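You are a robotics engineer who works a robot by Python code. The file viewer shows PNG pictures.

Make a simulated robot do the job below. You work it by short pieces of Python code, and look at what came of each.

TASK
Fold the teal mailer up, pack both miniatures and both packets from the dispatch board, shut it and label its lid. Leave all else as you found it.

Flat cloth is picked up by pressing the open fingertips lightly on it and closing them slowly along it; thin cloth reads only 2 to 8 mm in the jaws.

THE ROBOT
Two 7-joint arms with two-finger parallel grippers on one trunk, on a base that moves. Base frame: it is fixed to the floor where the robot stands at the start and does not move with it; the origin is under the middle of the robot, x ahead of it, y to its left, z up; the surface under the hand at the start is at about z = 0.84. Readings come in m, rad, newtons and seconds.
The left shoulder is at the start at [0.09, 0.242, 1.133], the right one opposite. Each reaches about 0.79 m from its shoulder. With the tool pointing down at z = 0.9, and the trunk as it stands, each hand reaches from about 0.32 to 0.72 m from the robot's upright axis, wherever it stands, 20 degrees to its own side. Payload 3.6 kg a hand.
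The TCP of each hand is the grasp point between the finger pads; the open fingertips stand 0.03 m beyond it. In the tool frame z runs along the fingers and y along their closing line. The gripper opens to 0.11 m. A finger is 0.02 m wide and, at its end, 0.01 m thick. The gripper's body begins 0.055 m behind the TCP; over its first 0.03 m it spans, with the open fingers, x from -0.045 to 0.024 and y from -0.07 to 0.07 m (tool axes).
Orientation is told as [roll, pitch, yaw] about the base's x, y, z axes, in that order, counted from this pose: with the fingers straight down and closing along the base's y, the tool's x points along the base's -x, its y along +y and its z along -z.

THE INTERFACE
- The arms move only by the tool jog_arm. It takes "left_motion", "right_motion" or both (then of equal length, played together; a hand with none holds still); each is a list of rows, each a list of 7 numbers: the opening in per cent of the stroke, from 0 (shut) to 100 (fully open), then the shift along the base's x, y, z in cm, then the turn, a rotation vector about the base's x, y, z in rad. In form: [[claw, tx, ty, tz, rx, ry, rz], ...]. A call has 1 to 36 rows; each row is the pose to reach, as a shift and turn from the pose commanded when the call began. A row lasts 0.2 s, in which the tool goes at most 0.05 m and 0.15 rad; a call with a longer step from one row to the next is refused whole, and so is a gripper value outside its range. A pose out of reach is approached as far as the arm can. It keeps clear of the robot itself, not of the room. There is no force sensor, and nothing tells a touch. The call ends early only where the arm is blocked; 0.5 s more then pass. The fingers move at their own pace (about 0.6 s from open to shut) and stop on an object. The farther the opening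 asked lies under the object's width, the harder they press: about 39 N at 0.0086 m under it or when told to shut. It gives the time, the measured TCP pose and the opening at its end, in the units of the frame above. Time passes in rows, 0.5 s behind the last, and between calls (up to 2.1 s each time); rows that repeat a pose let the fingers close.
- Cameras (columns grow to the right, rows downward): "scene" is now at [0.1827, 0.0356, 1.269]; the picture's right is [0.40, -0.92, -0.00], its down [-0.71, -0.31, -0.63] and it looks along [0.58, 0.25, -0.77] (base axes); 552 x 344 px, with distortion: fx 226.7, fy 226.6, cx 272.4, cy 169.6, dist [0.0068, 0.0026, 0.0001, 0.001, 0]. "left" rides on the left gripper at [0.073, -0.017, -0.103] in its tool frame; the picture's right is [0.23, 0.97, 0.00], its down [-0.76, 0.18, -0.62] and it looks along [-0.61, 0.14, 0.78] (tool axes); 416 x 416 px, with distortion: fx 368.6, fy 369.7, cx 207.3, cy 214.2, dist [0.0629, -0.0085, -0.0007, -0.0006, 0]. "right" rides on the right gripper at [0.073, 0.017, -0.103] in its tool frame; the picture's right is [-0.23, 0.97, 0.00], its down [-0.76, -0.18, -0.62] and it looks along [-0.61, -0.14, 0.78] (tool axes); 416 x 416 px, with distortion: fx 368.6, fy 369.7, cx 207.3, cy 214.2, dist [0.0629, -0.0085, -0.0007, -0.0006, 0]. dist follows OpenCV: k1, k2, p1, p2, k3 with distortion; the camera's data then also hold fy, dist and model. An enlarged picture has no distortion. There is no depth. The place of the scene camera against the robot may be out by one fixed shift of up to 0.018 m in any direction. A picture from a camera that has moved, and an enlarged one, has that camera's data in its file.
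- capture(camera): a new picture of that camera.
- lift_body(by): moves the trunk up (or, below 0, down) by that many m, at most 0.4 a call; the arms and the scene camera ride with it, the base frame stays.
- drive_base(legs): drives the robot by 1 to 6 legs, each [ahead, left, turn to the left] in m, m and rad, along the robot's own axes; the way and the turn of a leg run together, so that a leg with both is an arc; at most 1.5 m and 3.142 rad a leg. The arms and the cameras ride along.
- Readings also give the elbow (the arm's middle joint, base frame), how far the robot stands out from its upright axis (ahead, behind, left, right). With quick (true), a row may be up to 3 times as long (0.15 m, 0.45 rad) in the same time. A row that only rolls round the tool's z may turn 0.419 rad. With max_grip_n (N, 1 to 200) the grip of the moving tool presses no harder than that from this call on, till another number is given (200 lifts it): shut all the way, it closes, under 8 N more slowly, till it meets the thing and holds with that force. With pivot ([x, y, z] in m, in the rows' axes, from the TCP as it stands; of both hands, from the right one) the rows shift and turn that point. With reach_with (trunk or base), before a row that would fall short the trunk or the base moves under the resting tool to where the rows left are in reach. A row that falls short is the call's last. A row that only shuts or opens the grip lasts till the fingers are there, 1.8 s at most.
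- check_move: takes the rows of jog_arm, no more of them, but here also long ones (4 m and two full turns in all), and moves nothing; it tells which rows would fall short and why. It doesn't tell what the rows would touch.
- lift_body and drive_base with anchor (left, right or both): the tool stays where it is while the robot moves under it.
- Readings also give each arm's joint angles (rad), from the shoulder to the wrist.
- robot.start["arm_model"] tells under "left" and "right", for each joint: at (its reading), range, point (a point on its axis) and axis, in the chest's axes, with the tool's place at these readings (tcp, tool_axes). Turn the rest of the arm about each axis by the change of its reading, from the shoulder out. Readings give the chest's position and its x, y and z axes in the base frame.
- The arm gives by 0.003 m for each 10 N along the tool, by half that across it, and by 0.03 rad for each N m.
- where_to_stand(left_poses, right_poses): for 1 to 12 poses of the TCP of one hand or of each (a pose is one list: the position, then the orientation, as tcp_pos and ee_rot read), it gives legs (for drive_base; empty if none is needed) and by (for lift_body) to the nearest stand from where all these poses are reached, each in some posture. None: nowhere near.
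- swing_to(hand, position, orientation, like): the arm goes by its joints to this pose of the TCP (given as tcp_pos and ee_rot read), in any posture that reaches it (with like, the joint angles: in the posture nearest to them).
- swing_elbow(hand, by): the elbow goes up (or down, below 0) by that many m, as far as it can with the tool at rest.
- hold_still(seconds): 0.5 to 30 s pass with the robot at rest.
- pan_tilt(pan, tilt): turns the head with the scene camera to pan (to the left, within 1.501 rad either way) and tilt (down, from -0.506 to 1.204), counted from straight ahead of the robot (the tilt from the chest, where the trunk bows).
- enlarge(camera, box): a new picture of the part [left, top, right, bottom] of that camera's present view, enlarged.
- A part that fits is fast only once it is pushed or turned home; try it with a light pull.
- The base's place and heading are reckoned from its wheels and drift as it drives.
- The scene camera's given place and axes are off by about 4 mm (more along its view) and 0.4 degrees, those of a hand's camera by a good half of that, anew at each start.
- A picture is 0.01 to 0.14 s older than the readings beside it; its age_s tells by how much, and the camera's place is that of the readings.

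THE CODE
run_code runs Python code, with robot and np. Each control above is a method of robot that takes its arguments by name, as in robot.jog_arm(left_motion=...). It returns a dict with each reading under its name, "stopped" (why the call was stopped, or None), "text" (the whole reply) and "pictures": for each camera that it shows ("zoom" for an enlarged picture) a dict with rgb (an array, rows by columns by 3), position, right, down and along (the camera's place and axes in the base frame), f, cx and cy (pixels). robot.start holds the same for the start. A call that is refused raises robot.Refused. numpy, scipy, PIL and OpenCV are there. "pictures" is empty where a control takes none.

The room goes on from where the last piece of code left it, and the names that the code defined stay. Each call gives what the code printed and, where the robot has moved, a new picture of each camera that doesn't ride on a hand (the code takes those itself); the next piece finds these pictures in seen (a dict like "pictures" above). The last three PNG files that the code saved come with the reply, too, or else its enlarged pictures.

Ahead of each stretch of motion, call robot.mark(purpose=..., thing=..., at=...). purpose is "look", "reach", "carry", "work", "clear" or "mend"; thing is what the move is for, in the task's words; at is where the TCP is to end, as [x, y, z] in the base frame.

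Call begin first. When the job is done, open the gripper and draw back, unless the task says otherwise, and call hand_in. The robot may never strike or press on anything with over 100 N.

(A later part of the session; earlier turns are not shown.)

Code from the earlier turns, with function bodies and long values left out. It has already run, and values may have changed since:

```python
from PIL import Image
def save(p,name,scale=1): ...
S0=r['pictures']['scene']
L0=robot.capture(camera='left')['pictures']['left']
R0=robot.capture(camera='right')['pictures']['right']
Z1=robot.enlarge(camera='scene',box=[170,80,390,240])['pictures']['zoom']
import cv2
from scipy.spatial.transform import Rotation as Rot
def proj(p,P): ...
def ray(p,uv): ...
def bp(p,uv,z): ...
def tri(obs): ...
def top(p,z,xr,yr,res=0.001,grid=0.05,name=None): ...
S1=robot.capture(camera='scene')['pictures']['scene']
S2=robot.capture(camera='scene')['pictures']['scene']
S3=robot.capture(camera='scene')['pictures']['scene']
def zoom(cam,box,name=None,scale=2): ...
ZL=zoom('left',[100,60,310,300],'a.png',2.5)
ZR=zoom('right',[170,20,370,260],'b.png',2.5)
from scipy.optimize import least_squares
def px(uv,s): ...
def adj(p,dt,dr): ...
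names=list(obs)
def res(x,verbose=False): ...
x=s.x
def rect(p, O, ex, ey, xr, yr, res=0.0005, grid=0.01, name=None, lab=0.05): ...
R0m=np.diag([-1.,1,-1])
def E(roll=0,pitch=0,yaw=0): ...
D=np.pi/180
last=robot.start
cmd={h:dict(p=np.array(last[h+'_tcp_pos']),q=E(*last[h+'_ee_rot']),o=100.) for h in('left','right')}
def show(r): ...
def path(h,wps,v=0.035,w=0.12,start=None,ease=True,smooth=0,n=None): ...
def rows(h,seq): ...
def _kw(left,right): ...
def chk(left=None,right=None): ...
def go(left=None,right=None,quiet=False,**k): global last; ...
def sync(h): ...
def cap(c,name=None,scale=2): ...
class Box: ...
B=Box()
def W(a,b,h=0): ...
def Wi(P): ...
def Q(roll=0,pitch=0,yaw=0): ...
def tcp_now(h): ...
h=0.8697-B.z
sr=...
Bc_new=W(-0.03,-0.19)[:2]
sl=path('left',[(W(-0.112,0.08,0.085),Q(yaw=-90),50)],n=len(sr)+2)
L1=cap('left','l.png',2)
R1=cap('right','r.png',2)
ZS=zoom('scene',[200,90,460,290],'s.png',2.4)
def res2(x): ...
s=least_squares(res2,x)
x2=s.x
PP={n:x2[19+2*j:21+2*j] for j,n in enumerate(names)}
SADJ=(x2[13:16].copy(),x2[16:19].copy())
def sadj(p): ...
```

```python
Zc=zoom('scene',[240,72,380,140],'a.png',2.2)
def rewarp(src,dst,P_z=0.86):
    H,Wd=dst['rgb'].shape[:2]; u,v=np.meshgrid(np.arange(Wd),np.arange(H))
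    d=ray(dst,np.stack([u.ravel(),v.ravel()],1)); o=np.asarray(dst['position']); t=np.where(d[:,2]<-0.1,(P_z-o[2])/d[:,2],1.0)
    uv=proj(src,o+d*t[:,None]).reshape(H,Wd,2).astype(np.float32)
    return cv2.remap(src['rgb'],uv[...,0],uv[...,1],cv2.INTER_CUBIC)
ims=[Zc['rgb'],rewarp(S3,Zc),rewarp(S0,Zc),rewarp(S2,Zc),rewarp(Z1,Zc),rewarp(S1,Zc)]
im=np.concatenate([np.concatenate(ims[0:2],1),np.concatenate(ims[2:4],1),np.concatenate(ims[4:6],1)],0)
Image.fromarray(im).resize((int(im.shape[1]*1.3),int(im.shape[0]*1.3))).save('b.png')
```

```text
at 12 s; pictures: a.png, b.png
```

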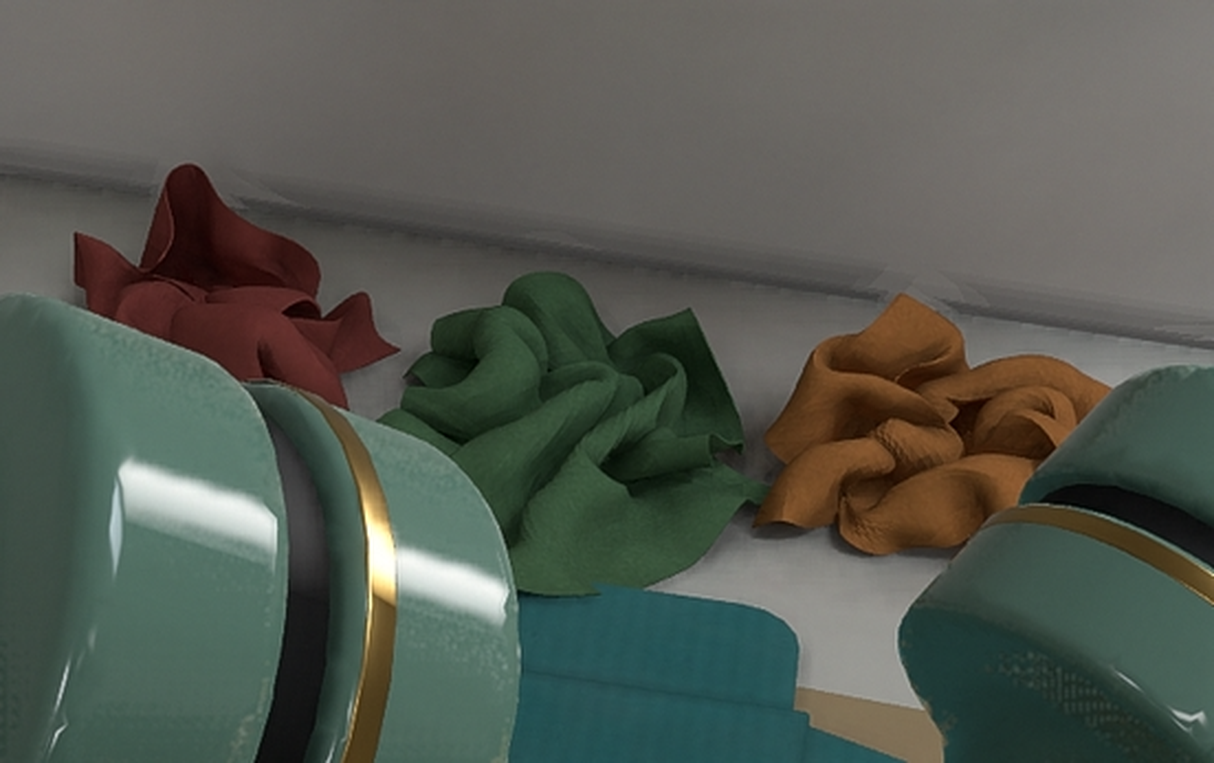

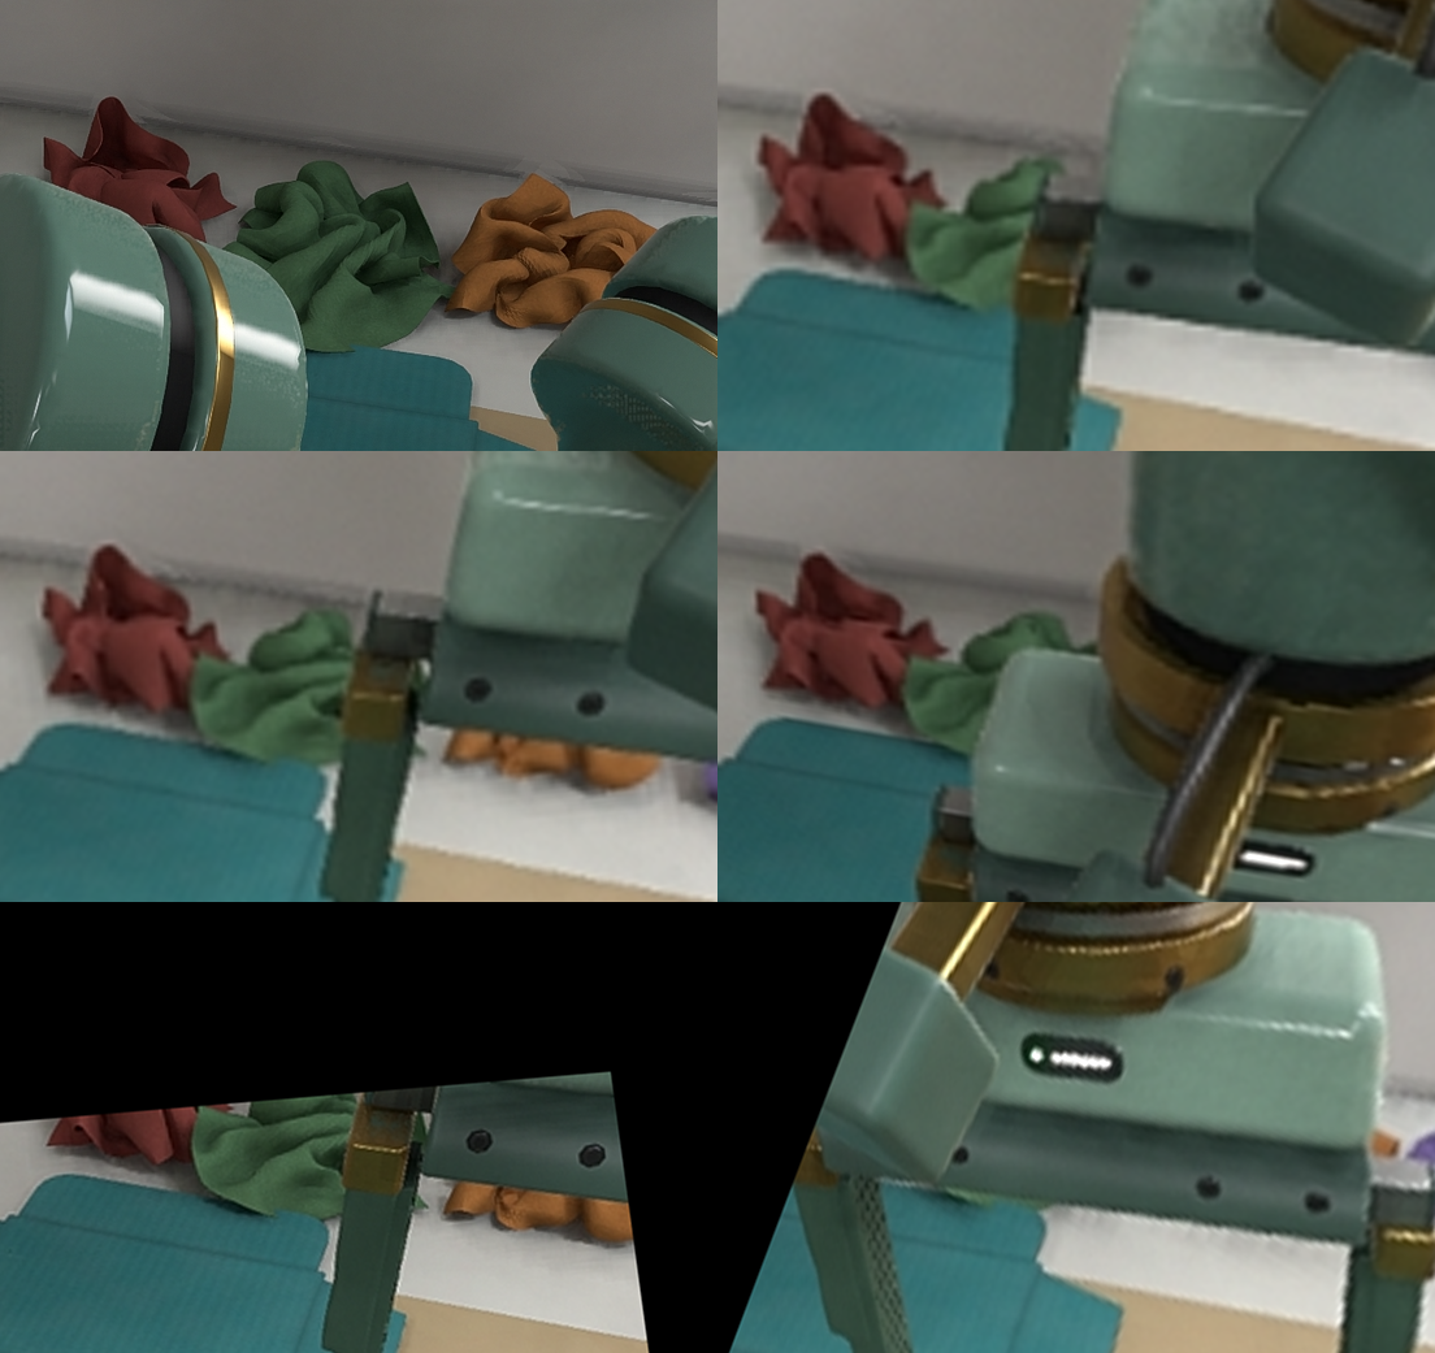

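```python
G=dict(A=0.066,Bs=0.1128,Bw=0.1103,H=0.0625,Hb=0.0615,Ho=0.063,St=0.0065,Hi=0.060,E=0.061,LL=0.1285,LB=0.1017,Wg=0.0525,Tk=0.0555)
def T_(R=None,t=(0,0,0)):
    M=np.eye(4); M[:3,3]=t
    if R is not None: M[:3,:3]=R
    return M
def hinge(pt,out,ang):
    # child frame: x=out dir, y = z cross out, z=inner normal; fold by ang (deg) towards the normal
    out=np.array(out,float); z=np.array([0,0,1.]); y=np.cross(z,out)
    return T_(np.stack([out,y,z],1)@Rot.from_rotvec([0,-ang*D,0]).as_matrix(),(pt[0],pt[1],0))
def model(an):
    g=lambda k:an.get(k,0.); P={}
    A,Bs,Bw=G['A'],G['Bs'],G['Bw']
    I=np.eye(4); P['base']=(I,[(-A,-Bs),(-A,Bs),(A,Bs),(A,-Bs)])
    for i,(sa,sb) in enumerate([(1,1),(1,-1),(-1,1),(-1,-1)]):
        P['slot%d'%i]=(I,[(sa*0.0212,sb*0.1042),(sa*0.0483,sb*0.1042),(sa*0.0483,sb*0.1088),(sa*0.0212,sb*0.1088)])
    for nm,sa,H in(('f',-1,G['H']),('b',1,G['Hb'])):
        M=hinge((sa*A,0),(sa,0,0),g(nm)); P[nm]=(M,[(0,-Bw),(H,-Bw),(H,Bw),(0,Bw)])
        for sd,sb in(('l',1),('r',-1)):
            s=sb*sa; Me=M@hinge((0,s*Bw),(0,s,0),g(nm+sd))
            pts=[(0,0.002),(0.057,0.002),(0.061,0.006),(0.061,0.044),(0.036,0.057),(0,0.0595)]
            P[nm+sd]=(Me,[(x,-s*y) for x,y in pts])
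    Ml=P['b'][0]@hinge((G['Hb'],0),(1,0,0),g('lid')); LB=G['LB'];LL=G['LL']
    P['lid']=(Ml,[(0,-LB),(LL,-LB),(LL,LB),(0,LB)])
    P['tuck']=(Ml@hinge((LL,0),(1,0,0),g('tuck')),[(0,-0.0965),(0.037,-0.0965),(0.05,-0.091),(0.0555,-0.078),(0.0555,0.078),(0.05,0.091),(0.037,0.0965),(0,0.0965)])
    for sd,s in(('l',1),('r',-1)):
        pts=[(0,0.002),(0.012,0.005),(0.025,0.014),(0.04,0.034),(0.0525,0.056),(0.0525,0.103),(0,0.121)]
        P['w'+sd]=(Ml@hinge((0,s*LB),(0,s,0),g('w'+sd)),[(x,-s*y) for x,y in pts])
        M=hinge((0,s*Bs),(0,s,0),g('o'+sd)); P['o'+sd]=(M,[(0,-0.067),(G['Ho'],-0.067),(G['Ho'],0.067),(0,0.067)])
        M=M@hinge((G['Ho'],0),(1,0,0),g('s'+sd)); P['s'+sd]=(M,[(0,-0.063),(G['St'],-0.063),(G['St'],0.063),(0,0.063)])
        M=M@hinge((G['St'],0),(1,0,0),g('i'+sd)); Hi=G['Hi']
        P['i'+sd]=(M,[(0,-0.0625),(Hi,-0.06),(Hi,-0.047),(Hi+0.003,-0.045),(Hi+0.003,-0.024),(Hi,-0.022),(Hi,0.022),(Hi+0.003,0.024),(Hi+0.003,0.045),(Hi,0.047),(Hi,0.06),(0,0.0625)])
    return P
def boxT():
    return T_(Rot.from_euler('z',B.yaw).as_matrix(),(B.c[0],B.c[1],B.z))@getattr(B,'tilt',np.eye(4))
def mpt(panel,x,y,z=0,an=None):
    return (boxT()@model(B.an if an is None else an)[panel][0]@[x,y,z,1])[:3]
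def over(p,name,scale=2,an=None,only=None,gamma=0.75):
    im=cv2.resize(p['rgb'],None,fx=scale,fy=scale,interpolation=cv2.INTER_CUBIC)
    im=np.clip(255*(im/255.)**gamma,0,255).astype(np.uint8); ov=im.copy()
    for k,(M,pts) in model(B.an if an is None else an).items():
        if only and k not in only: continue
        pts=np.array(pts+[pts[0]]); pts=np.concatenate([np.linspace(a,b,8) for a,b in zip(pts[:-1],pts[1:])])
        X=(boxT()@M@np.c_[pts,np.zeros(len(pts)),np.ones(len(pts))].T).T[:,:3]
        ok=(X-p['position'])@p['along']>0.02
        uv=(proj(p,X)+0.5)*scale-0.5
        for i in range(len(uv)-1):
            if ok[i] and ok[i+1] and np.abs(uv[i:i+2]).max()<4000: cv2.line(ov,tuple((uv[i]*16).astype(int)),tuple((uv[i+1]*16).astype(int)),(255,60,0),1,cv2.LINE_AA,4)
    im=cv2.addWeighted(im,0.3,ov,0.7,0)
    if name: Image.fromarray(im).save(name)
    return im
B.c=np.array([0.4795,0.082]); B.yaw=0.0; B.an={}
over(sadj(ZS),'s.png',2.4); over(L1,'l.png'); over(R1,'r.png')
```

```text
at 12 s; pictures: s.png, l.png, r.png
```

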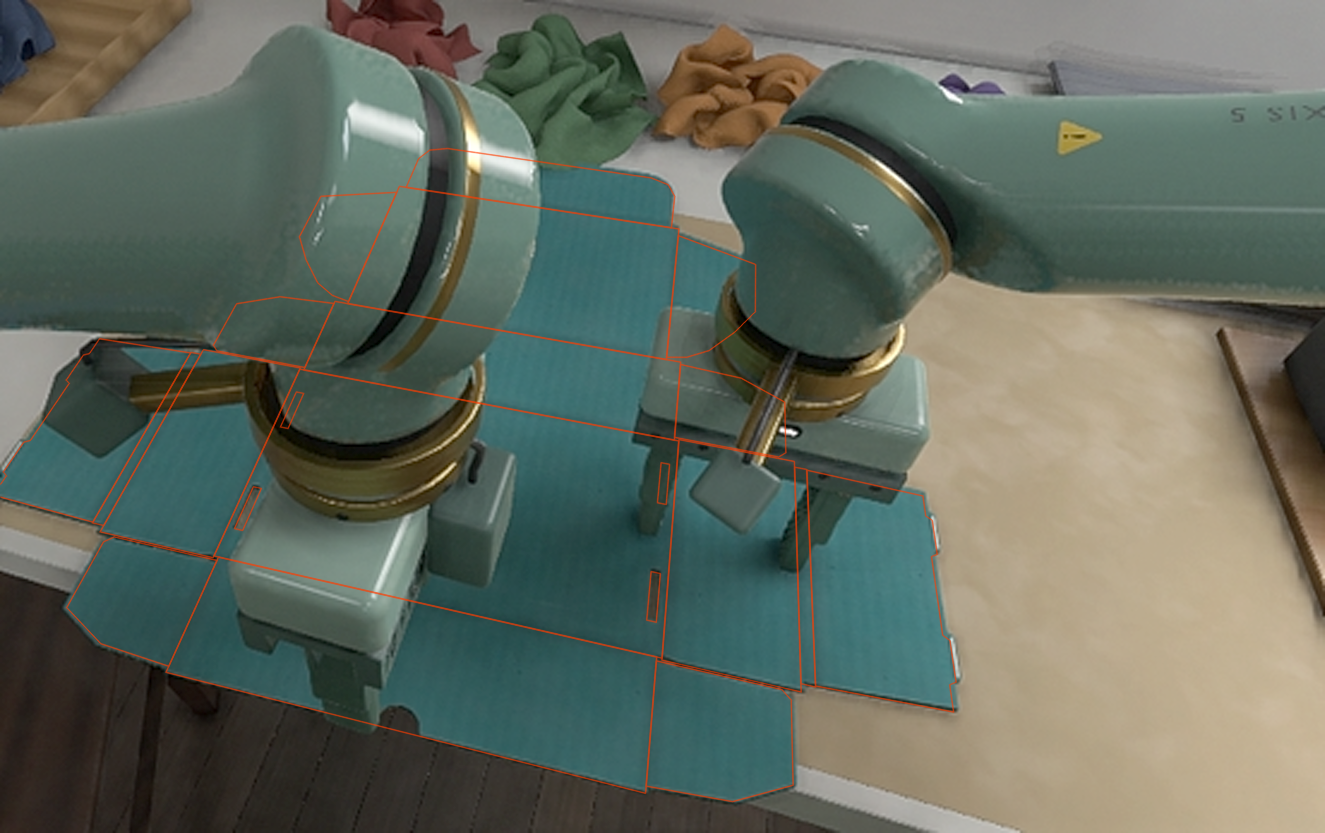

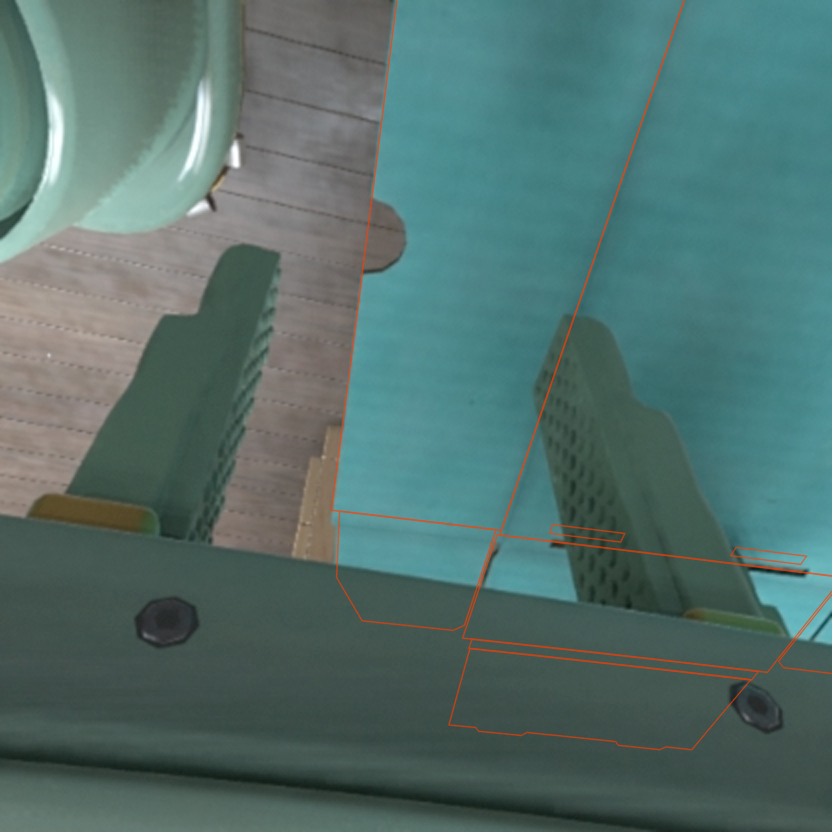

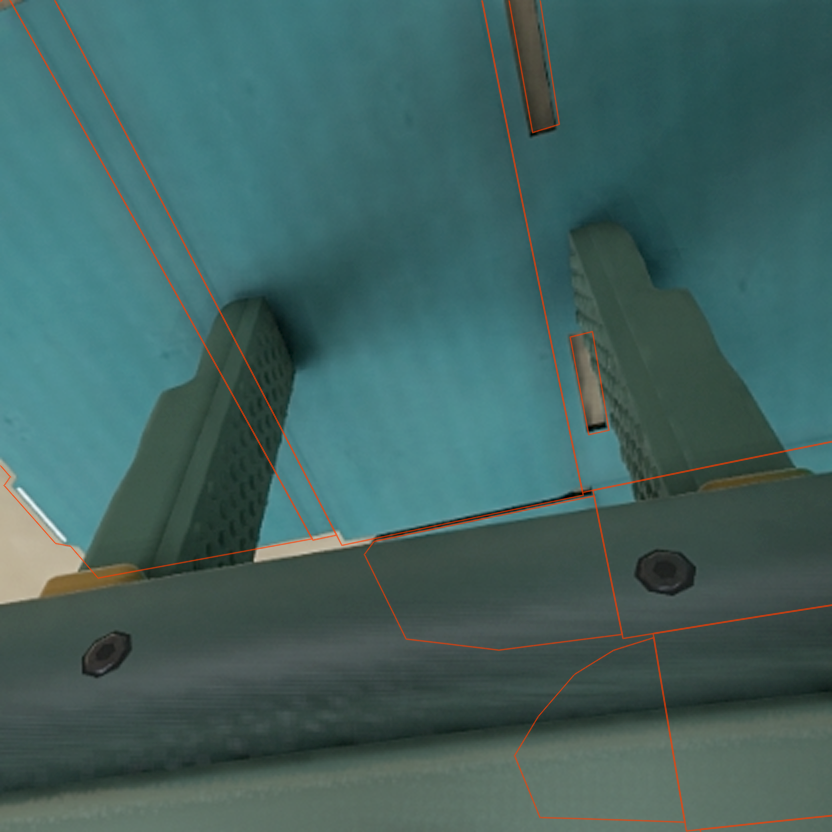

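```python
L1=cap('left'); print(L1['position'],L1['age_s'],L1['along'],L1['right']); over(L1,'l.png')
def camT(h,p):
    # camera axes in tool frame from the start picture
    return None
CT={}
for h,p in(('left',L0),('right',R0)):
    Rt=E(*robot.start[h+'_ee_rot']).as_matrix()@R0m
    CT[h]=(Rt.T@np.stack([p['right'],p['down'],p['along']],1),Rt.T@(p['position']-np.array(robot.start[h+'_tcp_pos'])))
    print(h,np.round(CT[h][0].T,3),np.round(CT[h][1],4))
def tool_from(h,p):
    Rt=np.stack([p['right'],p['down'],p['along']],1)@CT[h][0].T
    return p['position']-Rt@CT[h][1],Rot.from_matrix(Rt@R0m.T)
def now():
    for h in('left','right'):
        p,q=tool_from(h,cap(h)); print(h,np.round(p,4),'err mm',np.round((p-cmd[h]['p'])*1000,1),'deg',np.round((q*cmd[h]['q'].inv()).as_rotvec()/D,1))
now()
```

```text
[0.3507 0.1614 1.0322] 0.091 [ 0.0997 -0.6143 -0.7828] [ 0.9866  0.1632 -0.0024]
left [[ 0.226  0.974  0.001]
 [-0.761  0.177 -0.625]
 [-0.609  0.141  0.781]] [ 0.0728 -0.0184 -0.1031]
right [[-0.226  0.974 -0.001]
 [-0.761 -0.178 -0.624]
 [-0.608 -0.14   0.781]] [ 0.0727  0.0179 -0.1024]
left [0.3642 0.0878 0.9289] err mm [ 0.6 -1.5  0.7] deg [ 0.2  0.1 -0.2]
right [ 0.4854 -0.057   0.8727] err mm [-1.4  1.4  3. ] deg [0.1 0.1 0.2]
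at 12 s; pictures: l.png
```

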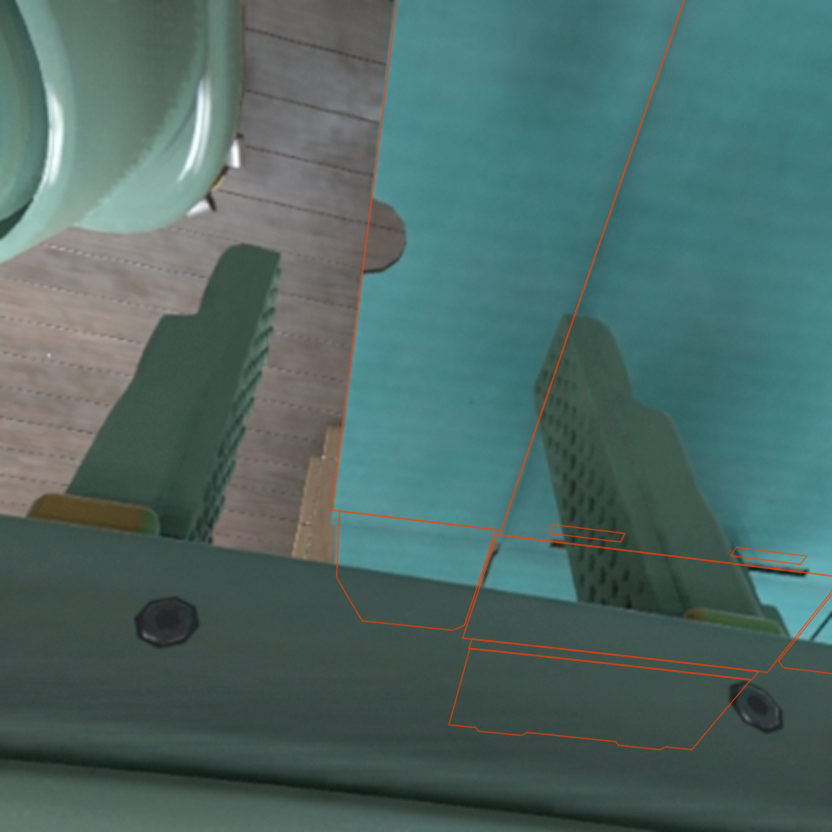

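```python
HC={'left':np.zeros(6),'right':np.zeros(6)}
def hadj(h,p,c=None):
    c=HC[h] if c is None else c
    M=np.stack([p['right'],p['down'],p['along']],1)
    return adj(p,M@c[:3],M@c[3:])
def toolpt(h,p,v):
    t,q=tool_from(h,p); return t+q.apply(R0m@np.array(v,float))
def slotc(sa,sb): return np.array([sa*0.03475,sb*0.1065])
def pose_pt(ps,ab,sc=1.0):
    c,s=np.cos(ps[2]),np.sin(ps[2]); a,b=np.array(ab)*sc
    return np.array([ps[0]+c*a-s*b,ps[1]+s*a+c*b,0.8432])
# (camera, picture, scale, pose index, box point, pixel)
ob=[('left',ZL,2.5,0,slotc(-1,1),(131,582)),('left',ZL,2.5,0,slotc(1,1),(82,857)),('left',ZL,2.5,0,(-0.06,0.2423),(912,648)),('left',ZL,2.5,0,(-0.1285,0.1103),(251,62)),
('right',ZR,2.5,0,slotc(-1,-1),(817,222)),('right',ZR,2.5,0,slotc(1,-1),(803,523)),('right',ZR,2.5,0,(-0.06,-0.2423),(144,212)),('right',ZR,2.5,0,(0.06,-0.2423),(243,696)),
('S',Z1,2,0,slotc(-1,1),(315,339)),('S',Z1,2,0,slotc(1,1),(381,264)),('S',Z1,2,0,slotc(-1,-1),(663,478)),('S',Z1,2,0,slotc(1,-1),(710,385)),('S',Z1,2,0,(0.06,-0.2423),(971,441)),('S',Z1,2,0,(-0.06,-0.2423),(923,629)),('S',Z1,2,0,(0.06,0.2423),(227,177)),('S',Z1,2,0,(-0.06,0.2423),(101,292)),
('S',ZS,2.4,1,slotc(-1,1),(247,506)),('S',ZS,2.4,1,slotc(-1,-1),(654,594)),('S',ZS,2.4,1,(0.06,-0.2423),(924,490)),('S',ZS,2.4,1,(-0.06,-0.2423),(957,708)),('S',ZS,2.4,1,(-0.1285,0.1103),(165,668)),('S',ZS,2.4,1,(-0.1285,-0.1103),(646,790)),
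('left',L1,2,1,(-0.1285,-0.1103),(334,523)),('left',L1,2,1,(0.0483,-0.1065),(806,572)),('left',L1,2,1,(-0.0483,-0.1065),(552,543)),('left',L1,2,1,(-0.1285,0.0),(367,235)),
('right',R1,2,1,(-0.0212,-0.1088),(530,137)),('right',R1,2,1,(-0.0212,-0.1042),(555,131)),('right',R1,2,1,(0.0212,-0.1088),(569,335)),('right',R1,2,1,(0.0483,-0.1088),(587,432)),('right',R1,2,1,(0.067,-0.1758),(344,540))]
fo=[('left',L0,2,(0.01,-0.055,0.03),(128,218)),('left',L0,2,(-0.01,-0.055,0.03),(130,313)),('left',L0,2,(0.01,0.055,0.03),(697,341)),('left',L0,2,(-0.01,0.055,0.03),(654,414)),
('left',L1,2,(0.01,-0.0275,0.03),(279,252)),('left',L1,2,(0.01,0.0275,0.03),(566,315)),('left',L1,2,(-0.01,0.0275,0.03),(534,390)),
('right',R0,2,(0.01,-0.055,0.03),(151,320)),('right',R0,2,(-0.01,-0.055,0.03),(189,393)),('right',R0,2,(0.01,0.055,0.03),(706,199)),('right',R0,2,(-0.01,0.055,0.03),(704,292)),
('right',R1,2,(0.01,-0.0302,0.03),(263,296)),('right',R1,2,(-0.01,-0.0302,0.03),(295,369)),('right',R1,2,(0.01,0.0302,0.03),(570,232))]
def res3(x,v=False):
    C={'left':x[0:6],'right':x[6:12]}; S=x[12:18]; ps=[x[18:21],x[21:24]]; sc=x[24]; fw,fz=x[25],x[26]
    out=list(x[0:3]/0.002)+list(x[3:6]/0.004)+list(x[6:9]/0.002)+list(x[9:12]/0.004)+list(S[:3]/0.01)+list(S[3:]/0.006)+[(sc-1)/0.01,fw/0.001,fz/0.001]
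    for c,p,s,k,ab,uv in ob:
        q=adj(p,S[:3],S[3:]) if c=='S' else hadj(c,p,C[c]); e=proj(q,pose_pt(ps[k],ab,sc))-px(uv,s); out+=list(e/(1.0 if c=='S' else 1.8))
        if v: print(c,k,np.round(e,1),end='; ')
    for c,p,s,t,uv in fo:
        t=np.array(t)+[np.sign(t[0])*fw,0,fz]; e=proj(hadj(c,p,C[c]),toolpt(c,p,t))-px(uv,s); out+=list(e/1.2)
        if v: print('F',c,np.round(e,1),end='; ')
    return np.array(out)
x0=np.r_[np.zeros(12),SADJ[0],SADJ[1],0.513,0.1905,-0.06,0.4795,0.082,0,1,0,0]
s=least_squares(res3,x0); x3=s.x; res3(x3,True); print(); print(s.cost); print(np.round(x3[:24].reshape(-1,3),4),x3[24:])
```

```text
left 0 [-0.7  0. ]; left 0 [-0.3 -0.4]; left 0 [0.4 0.5]; left 0 [-0.7 -1.2]; right 0 [-0.6  0.5]; right 0 [-0.7  0.3]; right 0 [-0.2 -0.2]; right 0 [-0.1 -0.7]; S 0 [ 0.1 -0.2]; S 0 [-0.6 -0.2]; S 0 [-0.2 -0.4]; S 0 [-0.4 -0.6]; S 0 [ 0.1 -0.4]; S 0 [-1.1  0.3]; S 0 [-0.1  0.1]; S 0 [ 0.6 -0.5]; S 1 [ 0.6 -0. ]; S 1 [ 0.4 -0.3]; S 1 [0.5 0.9]; S 1 [-0.2  0.2]; S 1 [0.6 0.8]; S 1 [0.4 0.1]; left 1 [-2.4  0.7]; left 1 [0.4 1.3]; left 1 [-0.4  0.1]; left 1 [-0.1 -1.4]; right 1 [0.9 0.2]; right 1 [ 1.6 -0.8]; right 1 [0.2 1.6]; right 1 [0.4 1.2]; right 1 [-0.   1.5]; F left [0.1 1.1]; F left [ 0.  -0.6]; F left [-0.6 -0.5]; F left [ 0.6 -0.2]; F left [2.2 1. ]; F left [-0.7 -0.9]; F left [-0.4  0.1]; F right [-0.7 -0.3]; F right [-0.1 -0.1]; F right [-0.2  0.1]; F right [-0.2 -0.7]; F right [ 0.9 -0.3]; F right [0.5 1.5]; F right [-1.2 -1. ]; 
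21.540040522974156
[[ 1.600e-03 -2.500e-03  2.200e-03]
 [ 1.700e-03 -2.700e-03  6.000e-04]
 [-1.800e-03  1.700e-03 -1.700e-03]
 [-2.900e-03 -5.100e-03 -1.400e-03]
 [-9.000e-04  1.500e-03 -7.500e-03]
 [ 4.200e-03 -2.800e-03 -4.900e-03]
 [ 5.146e-01  1.889e-01 -6.210e-02]
 [ 4.813e-01  8.010e-02 -2.000e-04]] [ 1.00716934e+00 -5.36502399e-04 -2.42865263e-03]
at 12 s; pictures: none, as the robot has not moved
```

```python
def res4(x,v=False):
    global pose_pt
    z=x[27]
    def pose_pt(ps,ab,sc=1.0):
        c,s=np.cos(ps[2]),np.sin(ps[2]); a,b=np.array(ab)*sc
        return np.array([ps[0]+c*a-s*b,ps[1]+s*a+c*b,z])
    return np.r_[res3(x,v),(z-(0.873-0.03-x[26]))/0.001]
s=least_squares(res4,np.r_[x3,0.8432]); x4=s.x; print(s.cost); np.set_printoptions(suppress=True,precision=4); print(np.round(x4[:24].reshape(-1,3),4),x4[24:])
HC={'left':x4[0:6],'right':x4[6:12]}; SADJ=(x4[12:15],x4[15:18])
```

```text
22.48316436523876
[[ 0.0016 -0.0034  0.0033]
 [ 0.0019 -0.0027  0.0006]
 [-0.0018  0.0009 -0.0007]
 [-0.0027 -0.0051 -0.0014]
 [-0.0009  0.0015 -0.0088]
 [ 0.0042 -0.0026 -0.0049]
 [ 0.5145  0.1889 -0.0621]
 [ 0.4813  0.0801 -0.0003]] [ 1.0071 -0.0005 -0.001   0.8418]
at 12 s; pictures: none, as the robot has not moved
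```

```python
HC={'left':x3[0:6],'right':x3[6:12]}; SADJ=(x3[12:15],x3[15:18])
B.c=np.array([0.4813,0.0801]); B.yaw=0.; SC=1.006
def boxT():
    return T_(Rot.from_euler('z',B.yaw).as_matrix(),(B.c[0],B.c[1],B.z))@getattr(B,'tilt',np.eye(4))@np.diag([SC,SC,SC,1])
def front_pose(al,phi,d=0.012,r=0.0625,o=50,b=0.045):
    C=np.array([-0.0664-r*np.cos(al*D),-0.001+r*np.sin(al*D)])
    t=np.array([np.sin(phi*D),-np.cos(phi*D)]); n=np.array([np.cos(phi*D),np.sin(phi*D)])
    P=C+n*o*0.0011/2-t*(0.03-d)
    return (W(P[0],b,P[1]),Q(pitch=-phi,yaw=-90),o)
pre=front_pose(0,20,r=0.071)
pre_hi=(pre[0]+[0.0,0,0.03],pre[1],50)
s1=path('left',[pre_hi,pre],v=0.02,smooth=0.6)
print(pre[0]); 
s2=[front_pose(0,20,r=0.064)]+[front_pose(al,20*max(0,1-al/90)) for al in(4,12,22,34,46,58,70,82,94,104,110,112)]
chk(left=s1+s2)
```

```text
[0.3636 0.1251 0.8685]
every row is in reach
at 12 s; pictures: scene
```

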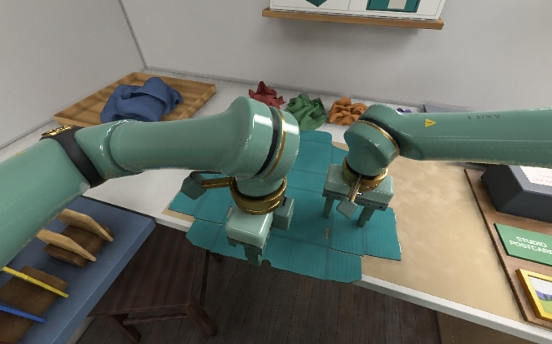

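```python
robot.mark(purpose='reach',thing='front wall of the teal mailer',at=list(pre[0]))
r=go(left=s1,quiet=True)
robot.mark(purpose='work',thing='front wall of the teal mailer',at=list(s2[-1][0]))
r=go(left=s2)
def look(box=[200,90,460,290],hands=('left','right'),ov=True):
    global ZS,Lp,Rp
    ZS=sadj(zoom('scene',box)); 
    over(ZS,'s.png',2.4) if ov else over(ZS,'s.png',2.4,only=['none'])
    if 'left' in hands: Lp=hadj('left',cap('left')); over(Lp,'l.png',only=None if ov else ['none'])
    if 'right' in hands: Rp=hadj('right',cap('right')); over(Rp,'r.png',only=None if ov else ['none'])
B.an={'f':112}; look()
```

```text
time_s: 13.5
left_tcp_pos: [0.3644, 0.1236, 0.8849]
left_ee_rot: [0.352, 0.0, -1.569]
left_opening: 0.0553
left_joint angles: [1.22, 0.641, -1.347, 2.487, 1.752, -2.402, 0.986]
left_elbow: [0.3196, 0.4064, 0.9994]
right_tcp_pos: [0.4857, -0.0579, 0.8731]
right_ee_rot: [0.002, 0.0, -0.057]
right_opening: 0.0608
right_joint angles: [1.876, 0.326, -1.925, 1.695, -1.93, 1.473, -2.171]
right_elbow: [0.3938, -0.316, 1.1507]
left joints allow a turn about the tool's z of: [4.189, -1.92]
trunk travel left (down, up): [-0.249, 0.514]
robot x, y, heading: [0.0004, -0.0007, 0.002]
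stands out: [0.545, 0.273, 0.472, 0.383]
chest position: [0.071, 0.0001, 1.136]
chest axes: [[0.9803, -0.0003, -0.1974], [0.0003, 1.0, 0.0], [0.1974, 0.0, 0.9803]]
head pan, tilt: [0.248, 0.799]
stopped in row 6 (left hand): the arm was blocked; the commanded pose is now the measured one
left [0.4659 0.1244 0.9343] rot [  0.    0.  -90.2] open 0.0553 | err mm [ 0.1 -0.7 16.2] deg [ 0.   0.  -0.2] J [ 1.42  0.55 -1.18  1.91  2.24 -2.37  0.59]
right [ 0.4861 -0.0575  0.8719] rot [ 0.2 -0.1 -3.3] open 0.0606 | err mm [-0.7  0.9  2.2] deg [ 0.2 -0.1  0.2] J [ 1.87  0.33 -1.92  1.69 -1.93  1.47 -2.17]
t 17.2 stopped None base [0.0005, -0.0006, 0.002] chest [0.0711, 0.0003, 1.1369]
at 17 s; pictures: scene, s.png, l.png, r.png
```

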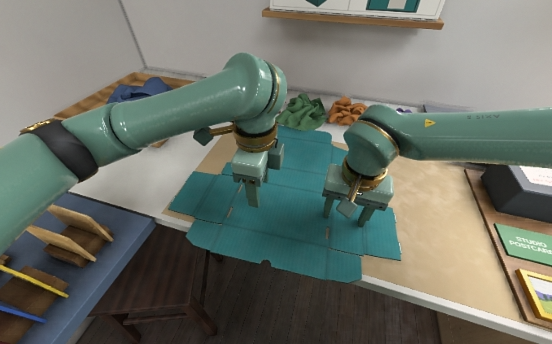

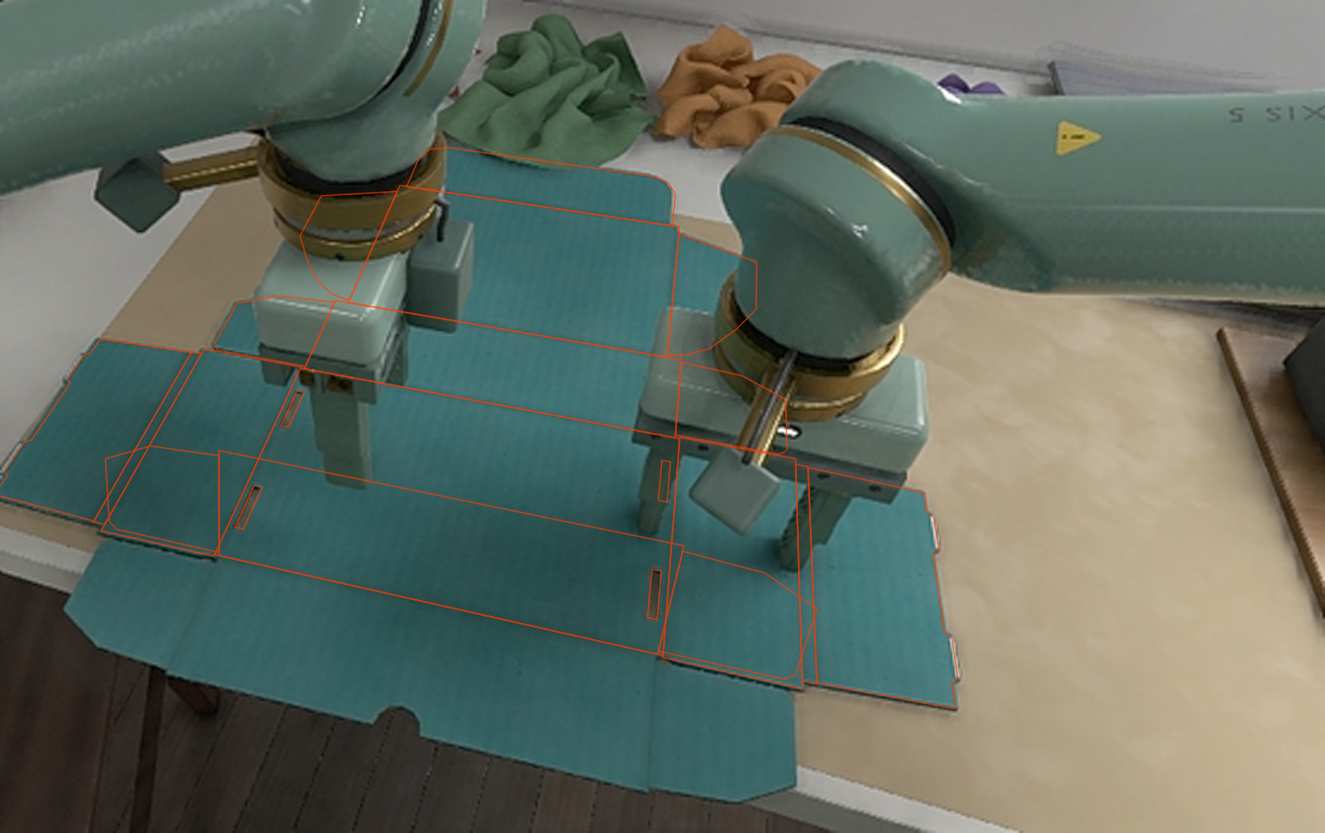

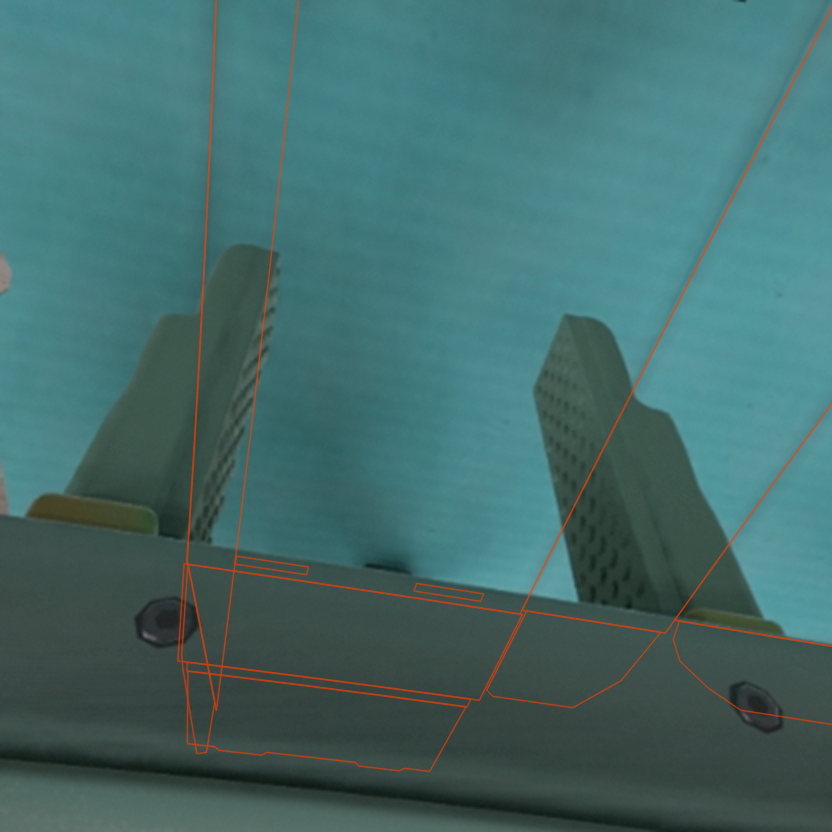

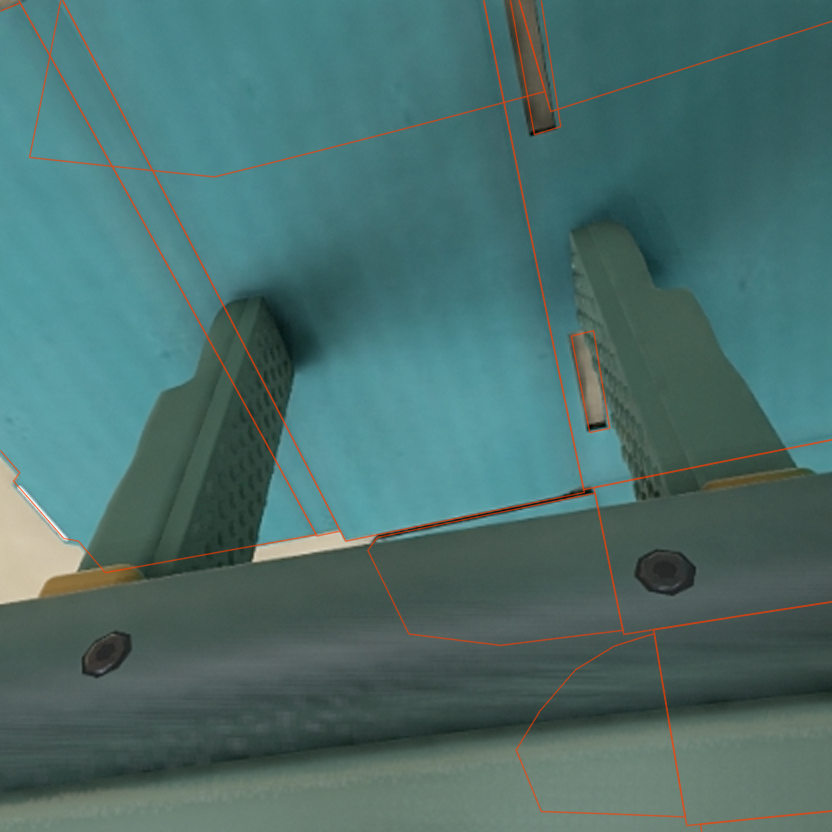

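```python
Sn=cap('scene')
a=np.concatenate([S3['rgb'][150:344,0:200],Sn['rgb'][150:344,0:200]],1)
Image.fromarray(a).resize((1400,679),Image.LANCZOS).save('a.png')
Zs=zoom('scene',[0,190,170,340],'b.png',2.4)
print(last['text'])
# stand's corners from the first scene picture and the first left picture
print(bp(sadj(S0),[(135,210),(151,195),(74,166),(93,152)],0.86))
```

```text
time_s: 17.2
left_tcp_pos: [0.4659, 0.1244, 0.9343]
left_ee_rot: [0.0, 0.0, -1.574]
left_opening: 0.0553
left_joint angles: [1.422, 0.546, -1.175, 1.911, 2.239, -2.367, 0.588]
left_elbow: [0.3593, 0.382, 1.0478]
right_tcp_pos: [0.4861, -0.0575, 0.8719]
right_ee_rot: [0.003, -0.002, -0.057]
right_opening: 0.0606
right_joint angles: [1.874, 0.326, -1.925, 1.691, -1.932, 1.471, -2.173]
right_elbow: [0.3941, -0.316, 1.1537]
left joints allow a turn about the tool's z of: [3.84, -3.316]
trunk travel left (down, up): [-0.249, 0.514]
robot x, y, heading: [0.0005, -0.0006, 0.002]
stands out: [0.546, 0.273, 0.45, 0.383]
chest position: [0.0711, 0.0003, 1.1369]
chest axes: [[0.9804, 0.0, -0.1968], [0.0, 1.0, -0.0001], [0.1968, 0.0001, 0.9804]]
head pan, tilt: [0.248, 0.799]
[[0.2812 0.3808 0.86  ]
 [0.3217 0.3767 0.86  ]
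 [0.3144 0.5976 0.86  ]
 [0.3642 0.5961 0.86  ]]
at 17 s; pictures: a.png, b.png
```

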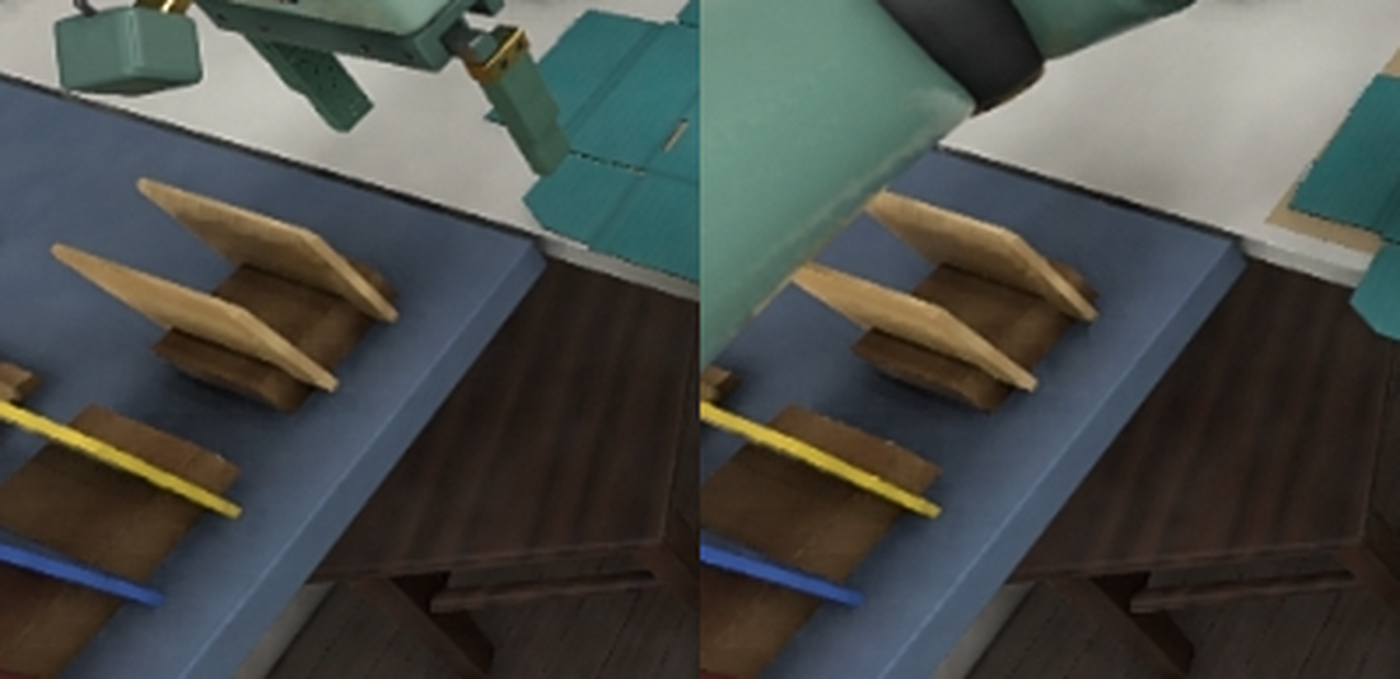

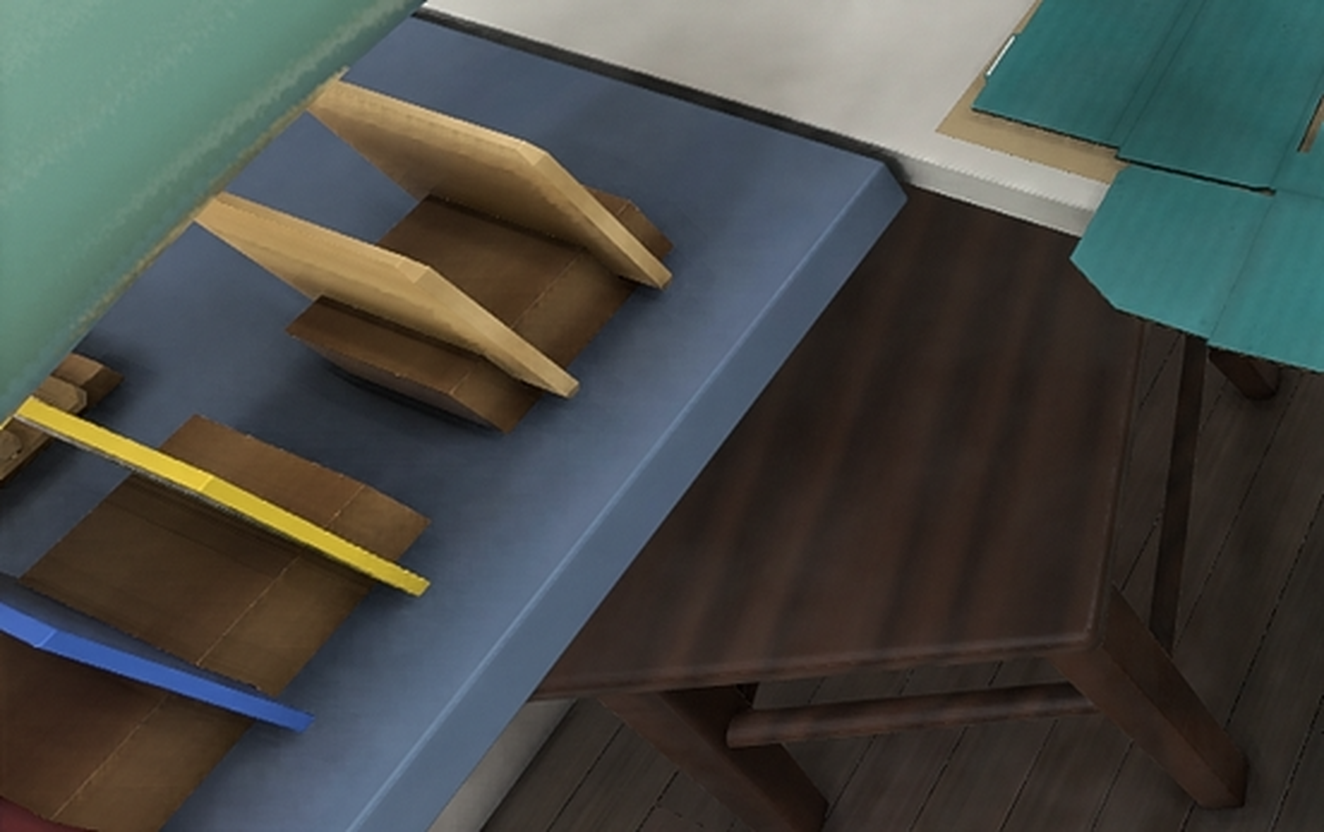

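```python
Zq=sadj(Zs)
c1=bp(Zq,[px((668,275),2.4)],0.868)[0]; d=ray(Zq,[px((535,148),2.4)])[0]; t=(c1[1]-Zq['position'][1])/d[1]; print('stand bottom corner',c1,'top corner',Zq['position']+t*d)
cmd['left']['p']=np.array([0.4662,0.124,0.9344])
class Stop(Exception): pass
def go(left=None,right=None,quiet=False,**k):
    global last
    n=max(len(left or []),len(right or []))
    pad=lambda s: s and list(s)+[s[-1]]*(n-len(s))
    left,right=pad(left),pad(right)
    nch=int(np.ceil(n/36)); sz=int(np.ceil(n/nch))
    for i in range(0,n,sz):
        l=left and left[i:i+sz]; r_=right and right[i:i+sz]
        r=robot.jog_arm(**_kw(l,r_),**k); last=r
        for h,s in(('left',l),('right',r_)):
            if s: cmd[h]=dict(p=np.array(s[-1][0]),q=s[-1][1],o=s[-1][2])
        if r['stopped'] or 'short' in r['text']:
            print(r['text']); show(r); raise Stop(str(r['stopped']))
    if not quiet: show(r)
    return r
_show=show
def show(r):
    _show(r); print('elbows',r['left_elbow'],r['right_elbow'])
robot.mark(purpose='mend',thing='left elbow clear of the side table',at=list(cmd['left']['p']))
r=robot.swing_elbow(hand='left',by=0.13); last=r; print(r['text'].split('\n')[-1]); show(r)
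```

```text
stand bottom corner [0.3199 0.3712 0.868 ] top corner [0.3201 0.3712 0.9466]
head pan, tilt: [0.248, 0.799]
left [0.4654 0.124  0.9344] rot [  0.    0.  -90.2] open 0.0553 | err mm [-0.8  0.   0. ] deg [ 0.   0.  -0.2] J [ 1.93  0.58 -1.8   1.92  2.16 -1.68  0.24]
right [ 0.4859 -0.0576  0.8719] rot [ 0.1  0.  -3.3] open 0.0606 | err mm [-0.9  0.8  2.2] deg [ 0.1 -0.   0.2] J [ 1.87  0.33 -1.92  1.69 -1.93  1.47 -2.17]
t 18.6 stopped None base [0.0005, -0.0006, 0.002] chest [0.0712, 0.0004, 1.1369]
elbows [0.3637, 0.3884, 1.171] [0.3941, -0.316, 1.1537]
at 19 s; pictures: scene
```

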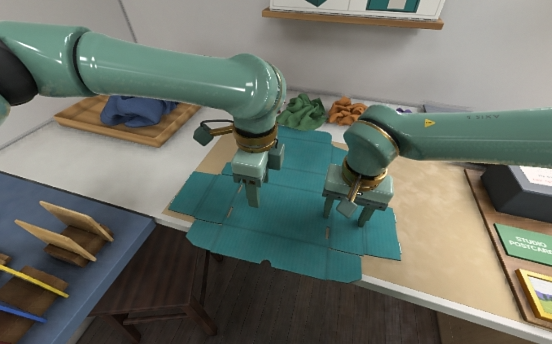

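```python
B.an={}
s1=path('left',[pre_hi,pre],v=0.025,smooth=0.5)
chk(left=s1)
robot.mark(purpose='reach',thing='front wall of the teal mailer',at=list(pre[0]))
p=cmd['right']['p']-[0,0,0.001]
r=go(left=s1,right=path('right',[(p,None,None)]))
look()
```

```text
every row is in reach
left [0.3645 0.1242 0.8692] rot [ 20.2   0.  -89.8] open 0.0553 | err mm [ 0.9 -0.9  0.7] deg [ 0.  -0.2  0.2] J [ 1.86  0.57 -2.03  2.48  1.47 -1.68  0.96]
right [ 0.4864 -0.0576  0.8719] rot [ 0.1 -0.1 -3.3] open 0.0602 | err mm [-0.4  0.8  3.2] deg [ 0.1 -0.1  0.2] J [ 1.88  0.33 -1.92  1.7  -1.93  1.48 -2.17]
t 20.6 stopped None base [0.0005, -0.0006, 0.002] chest [0.0718, -0.0, 1.1331]
elbows [0.3654, 0.3895, 1.1426] [0.3922, -0.3181, 1.1529]
at 21 s; pictures: scene, s.png, l.png, r.png
```

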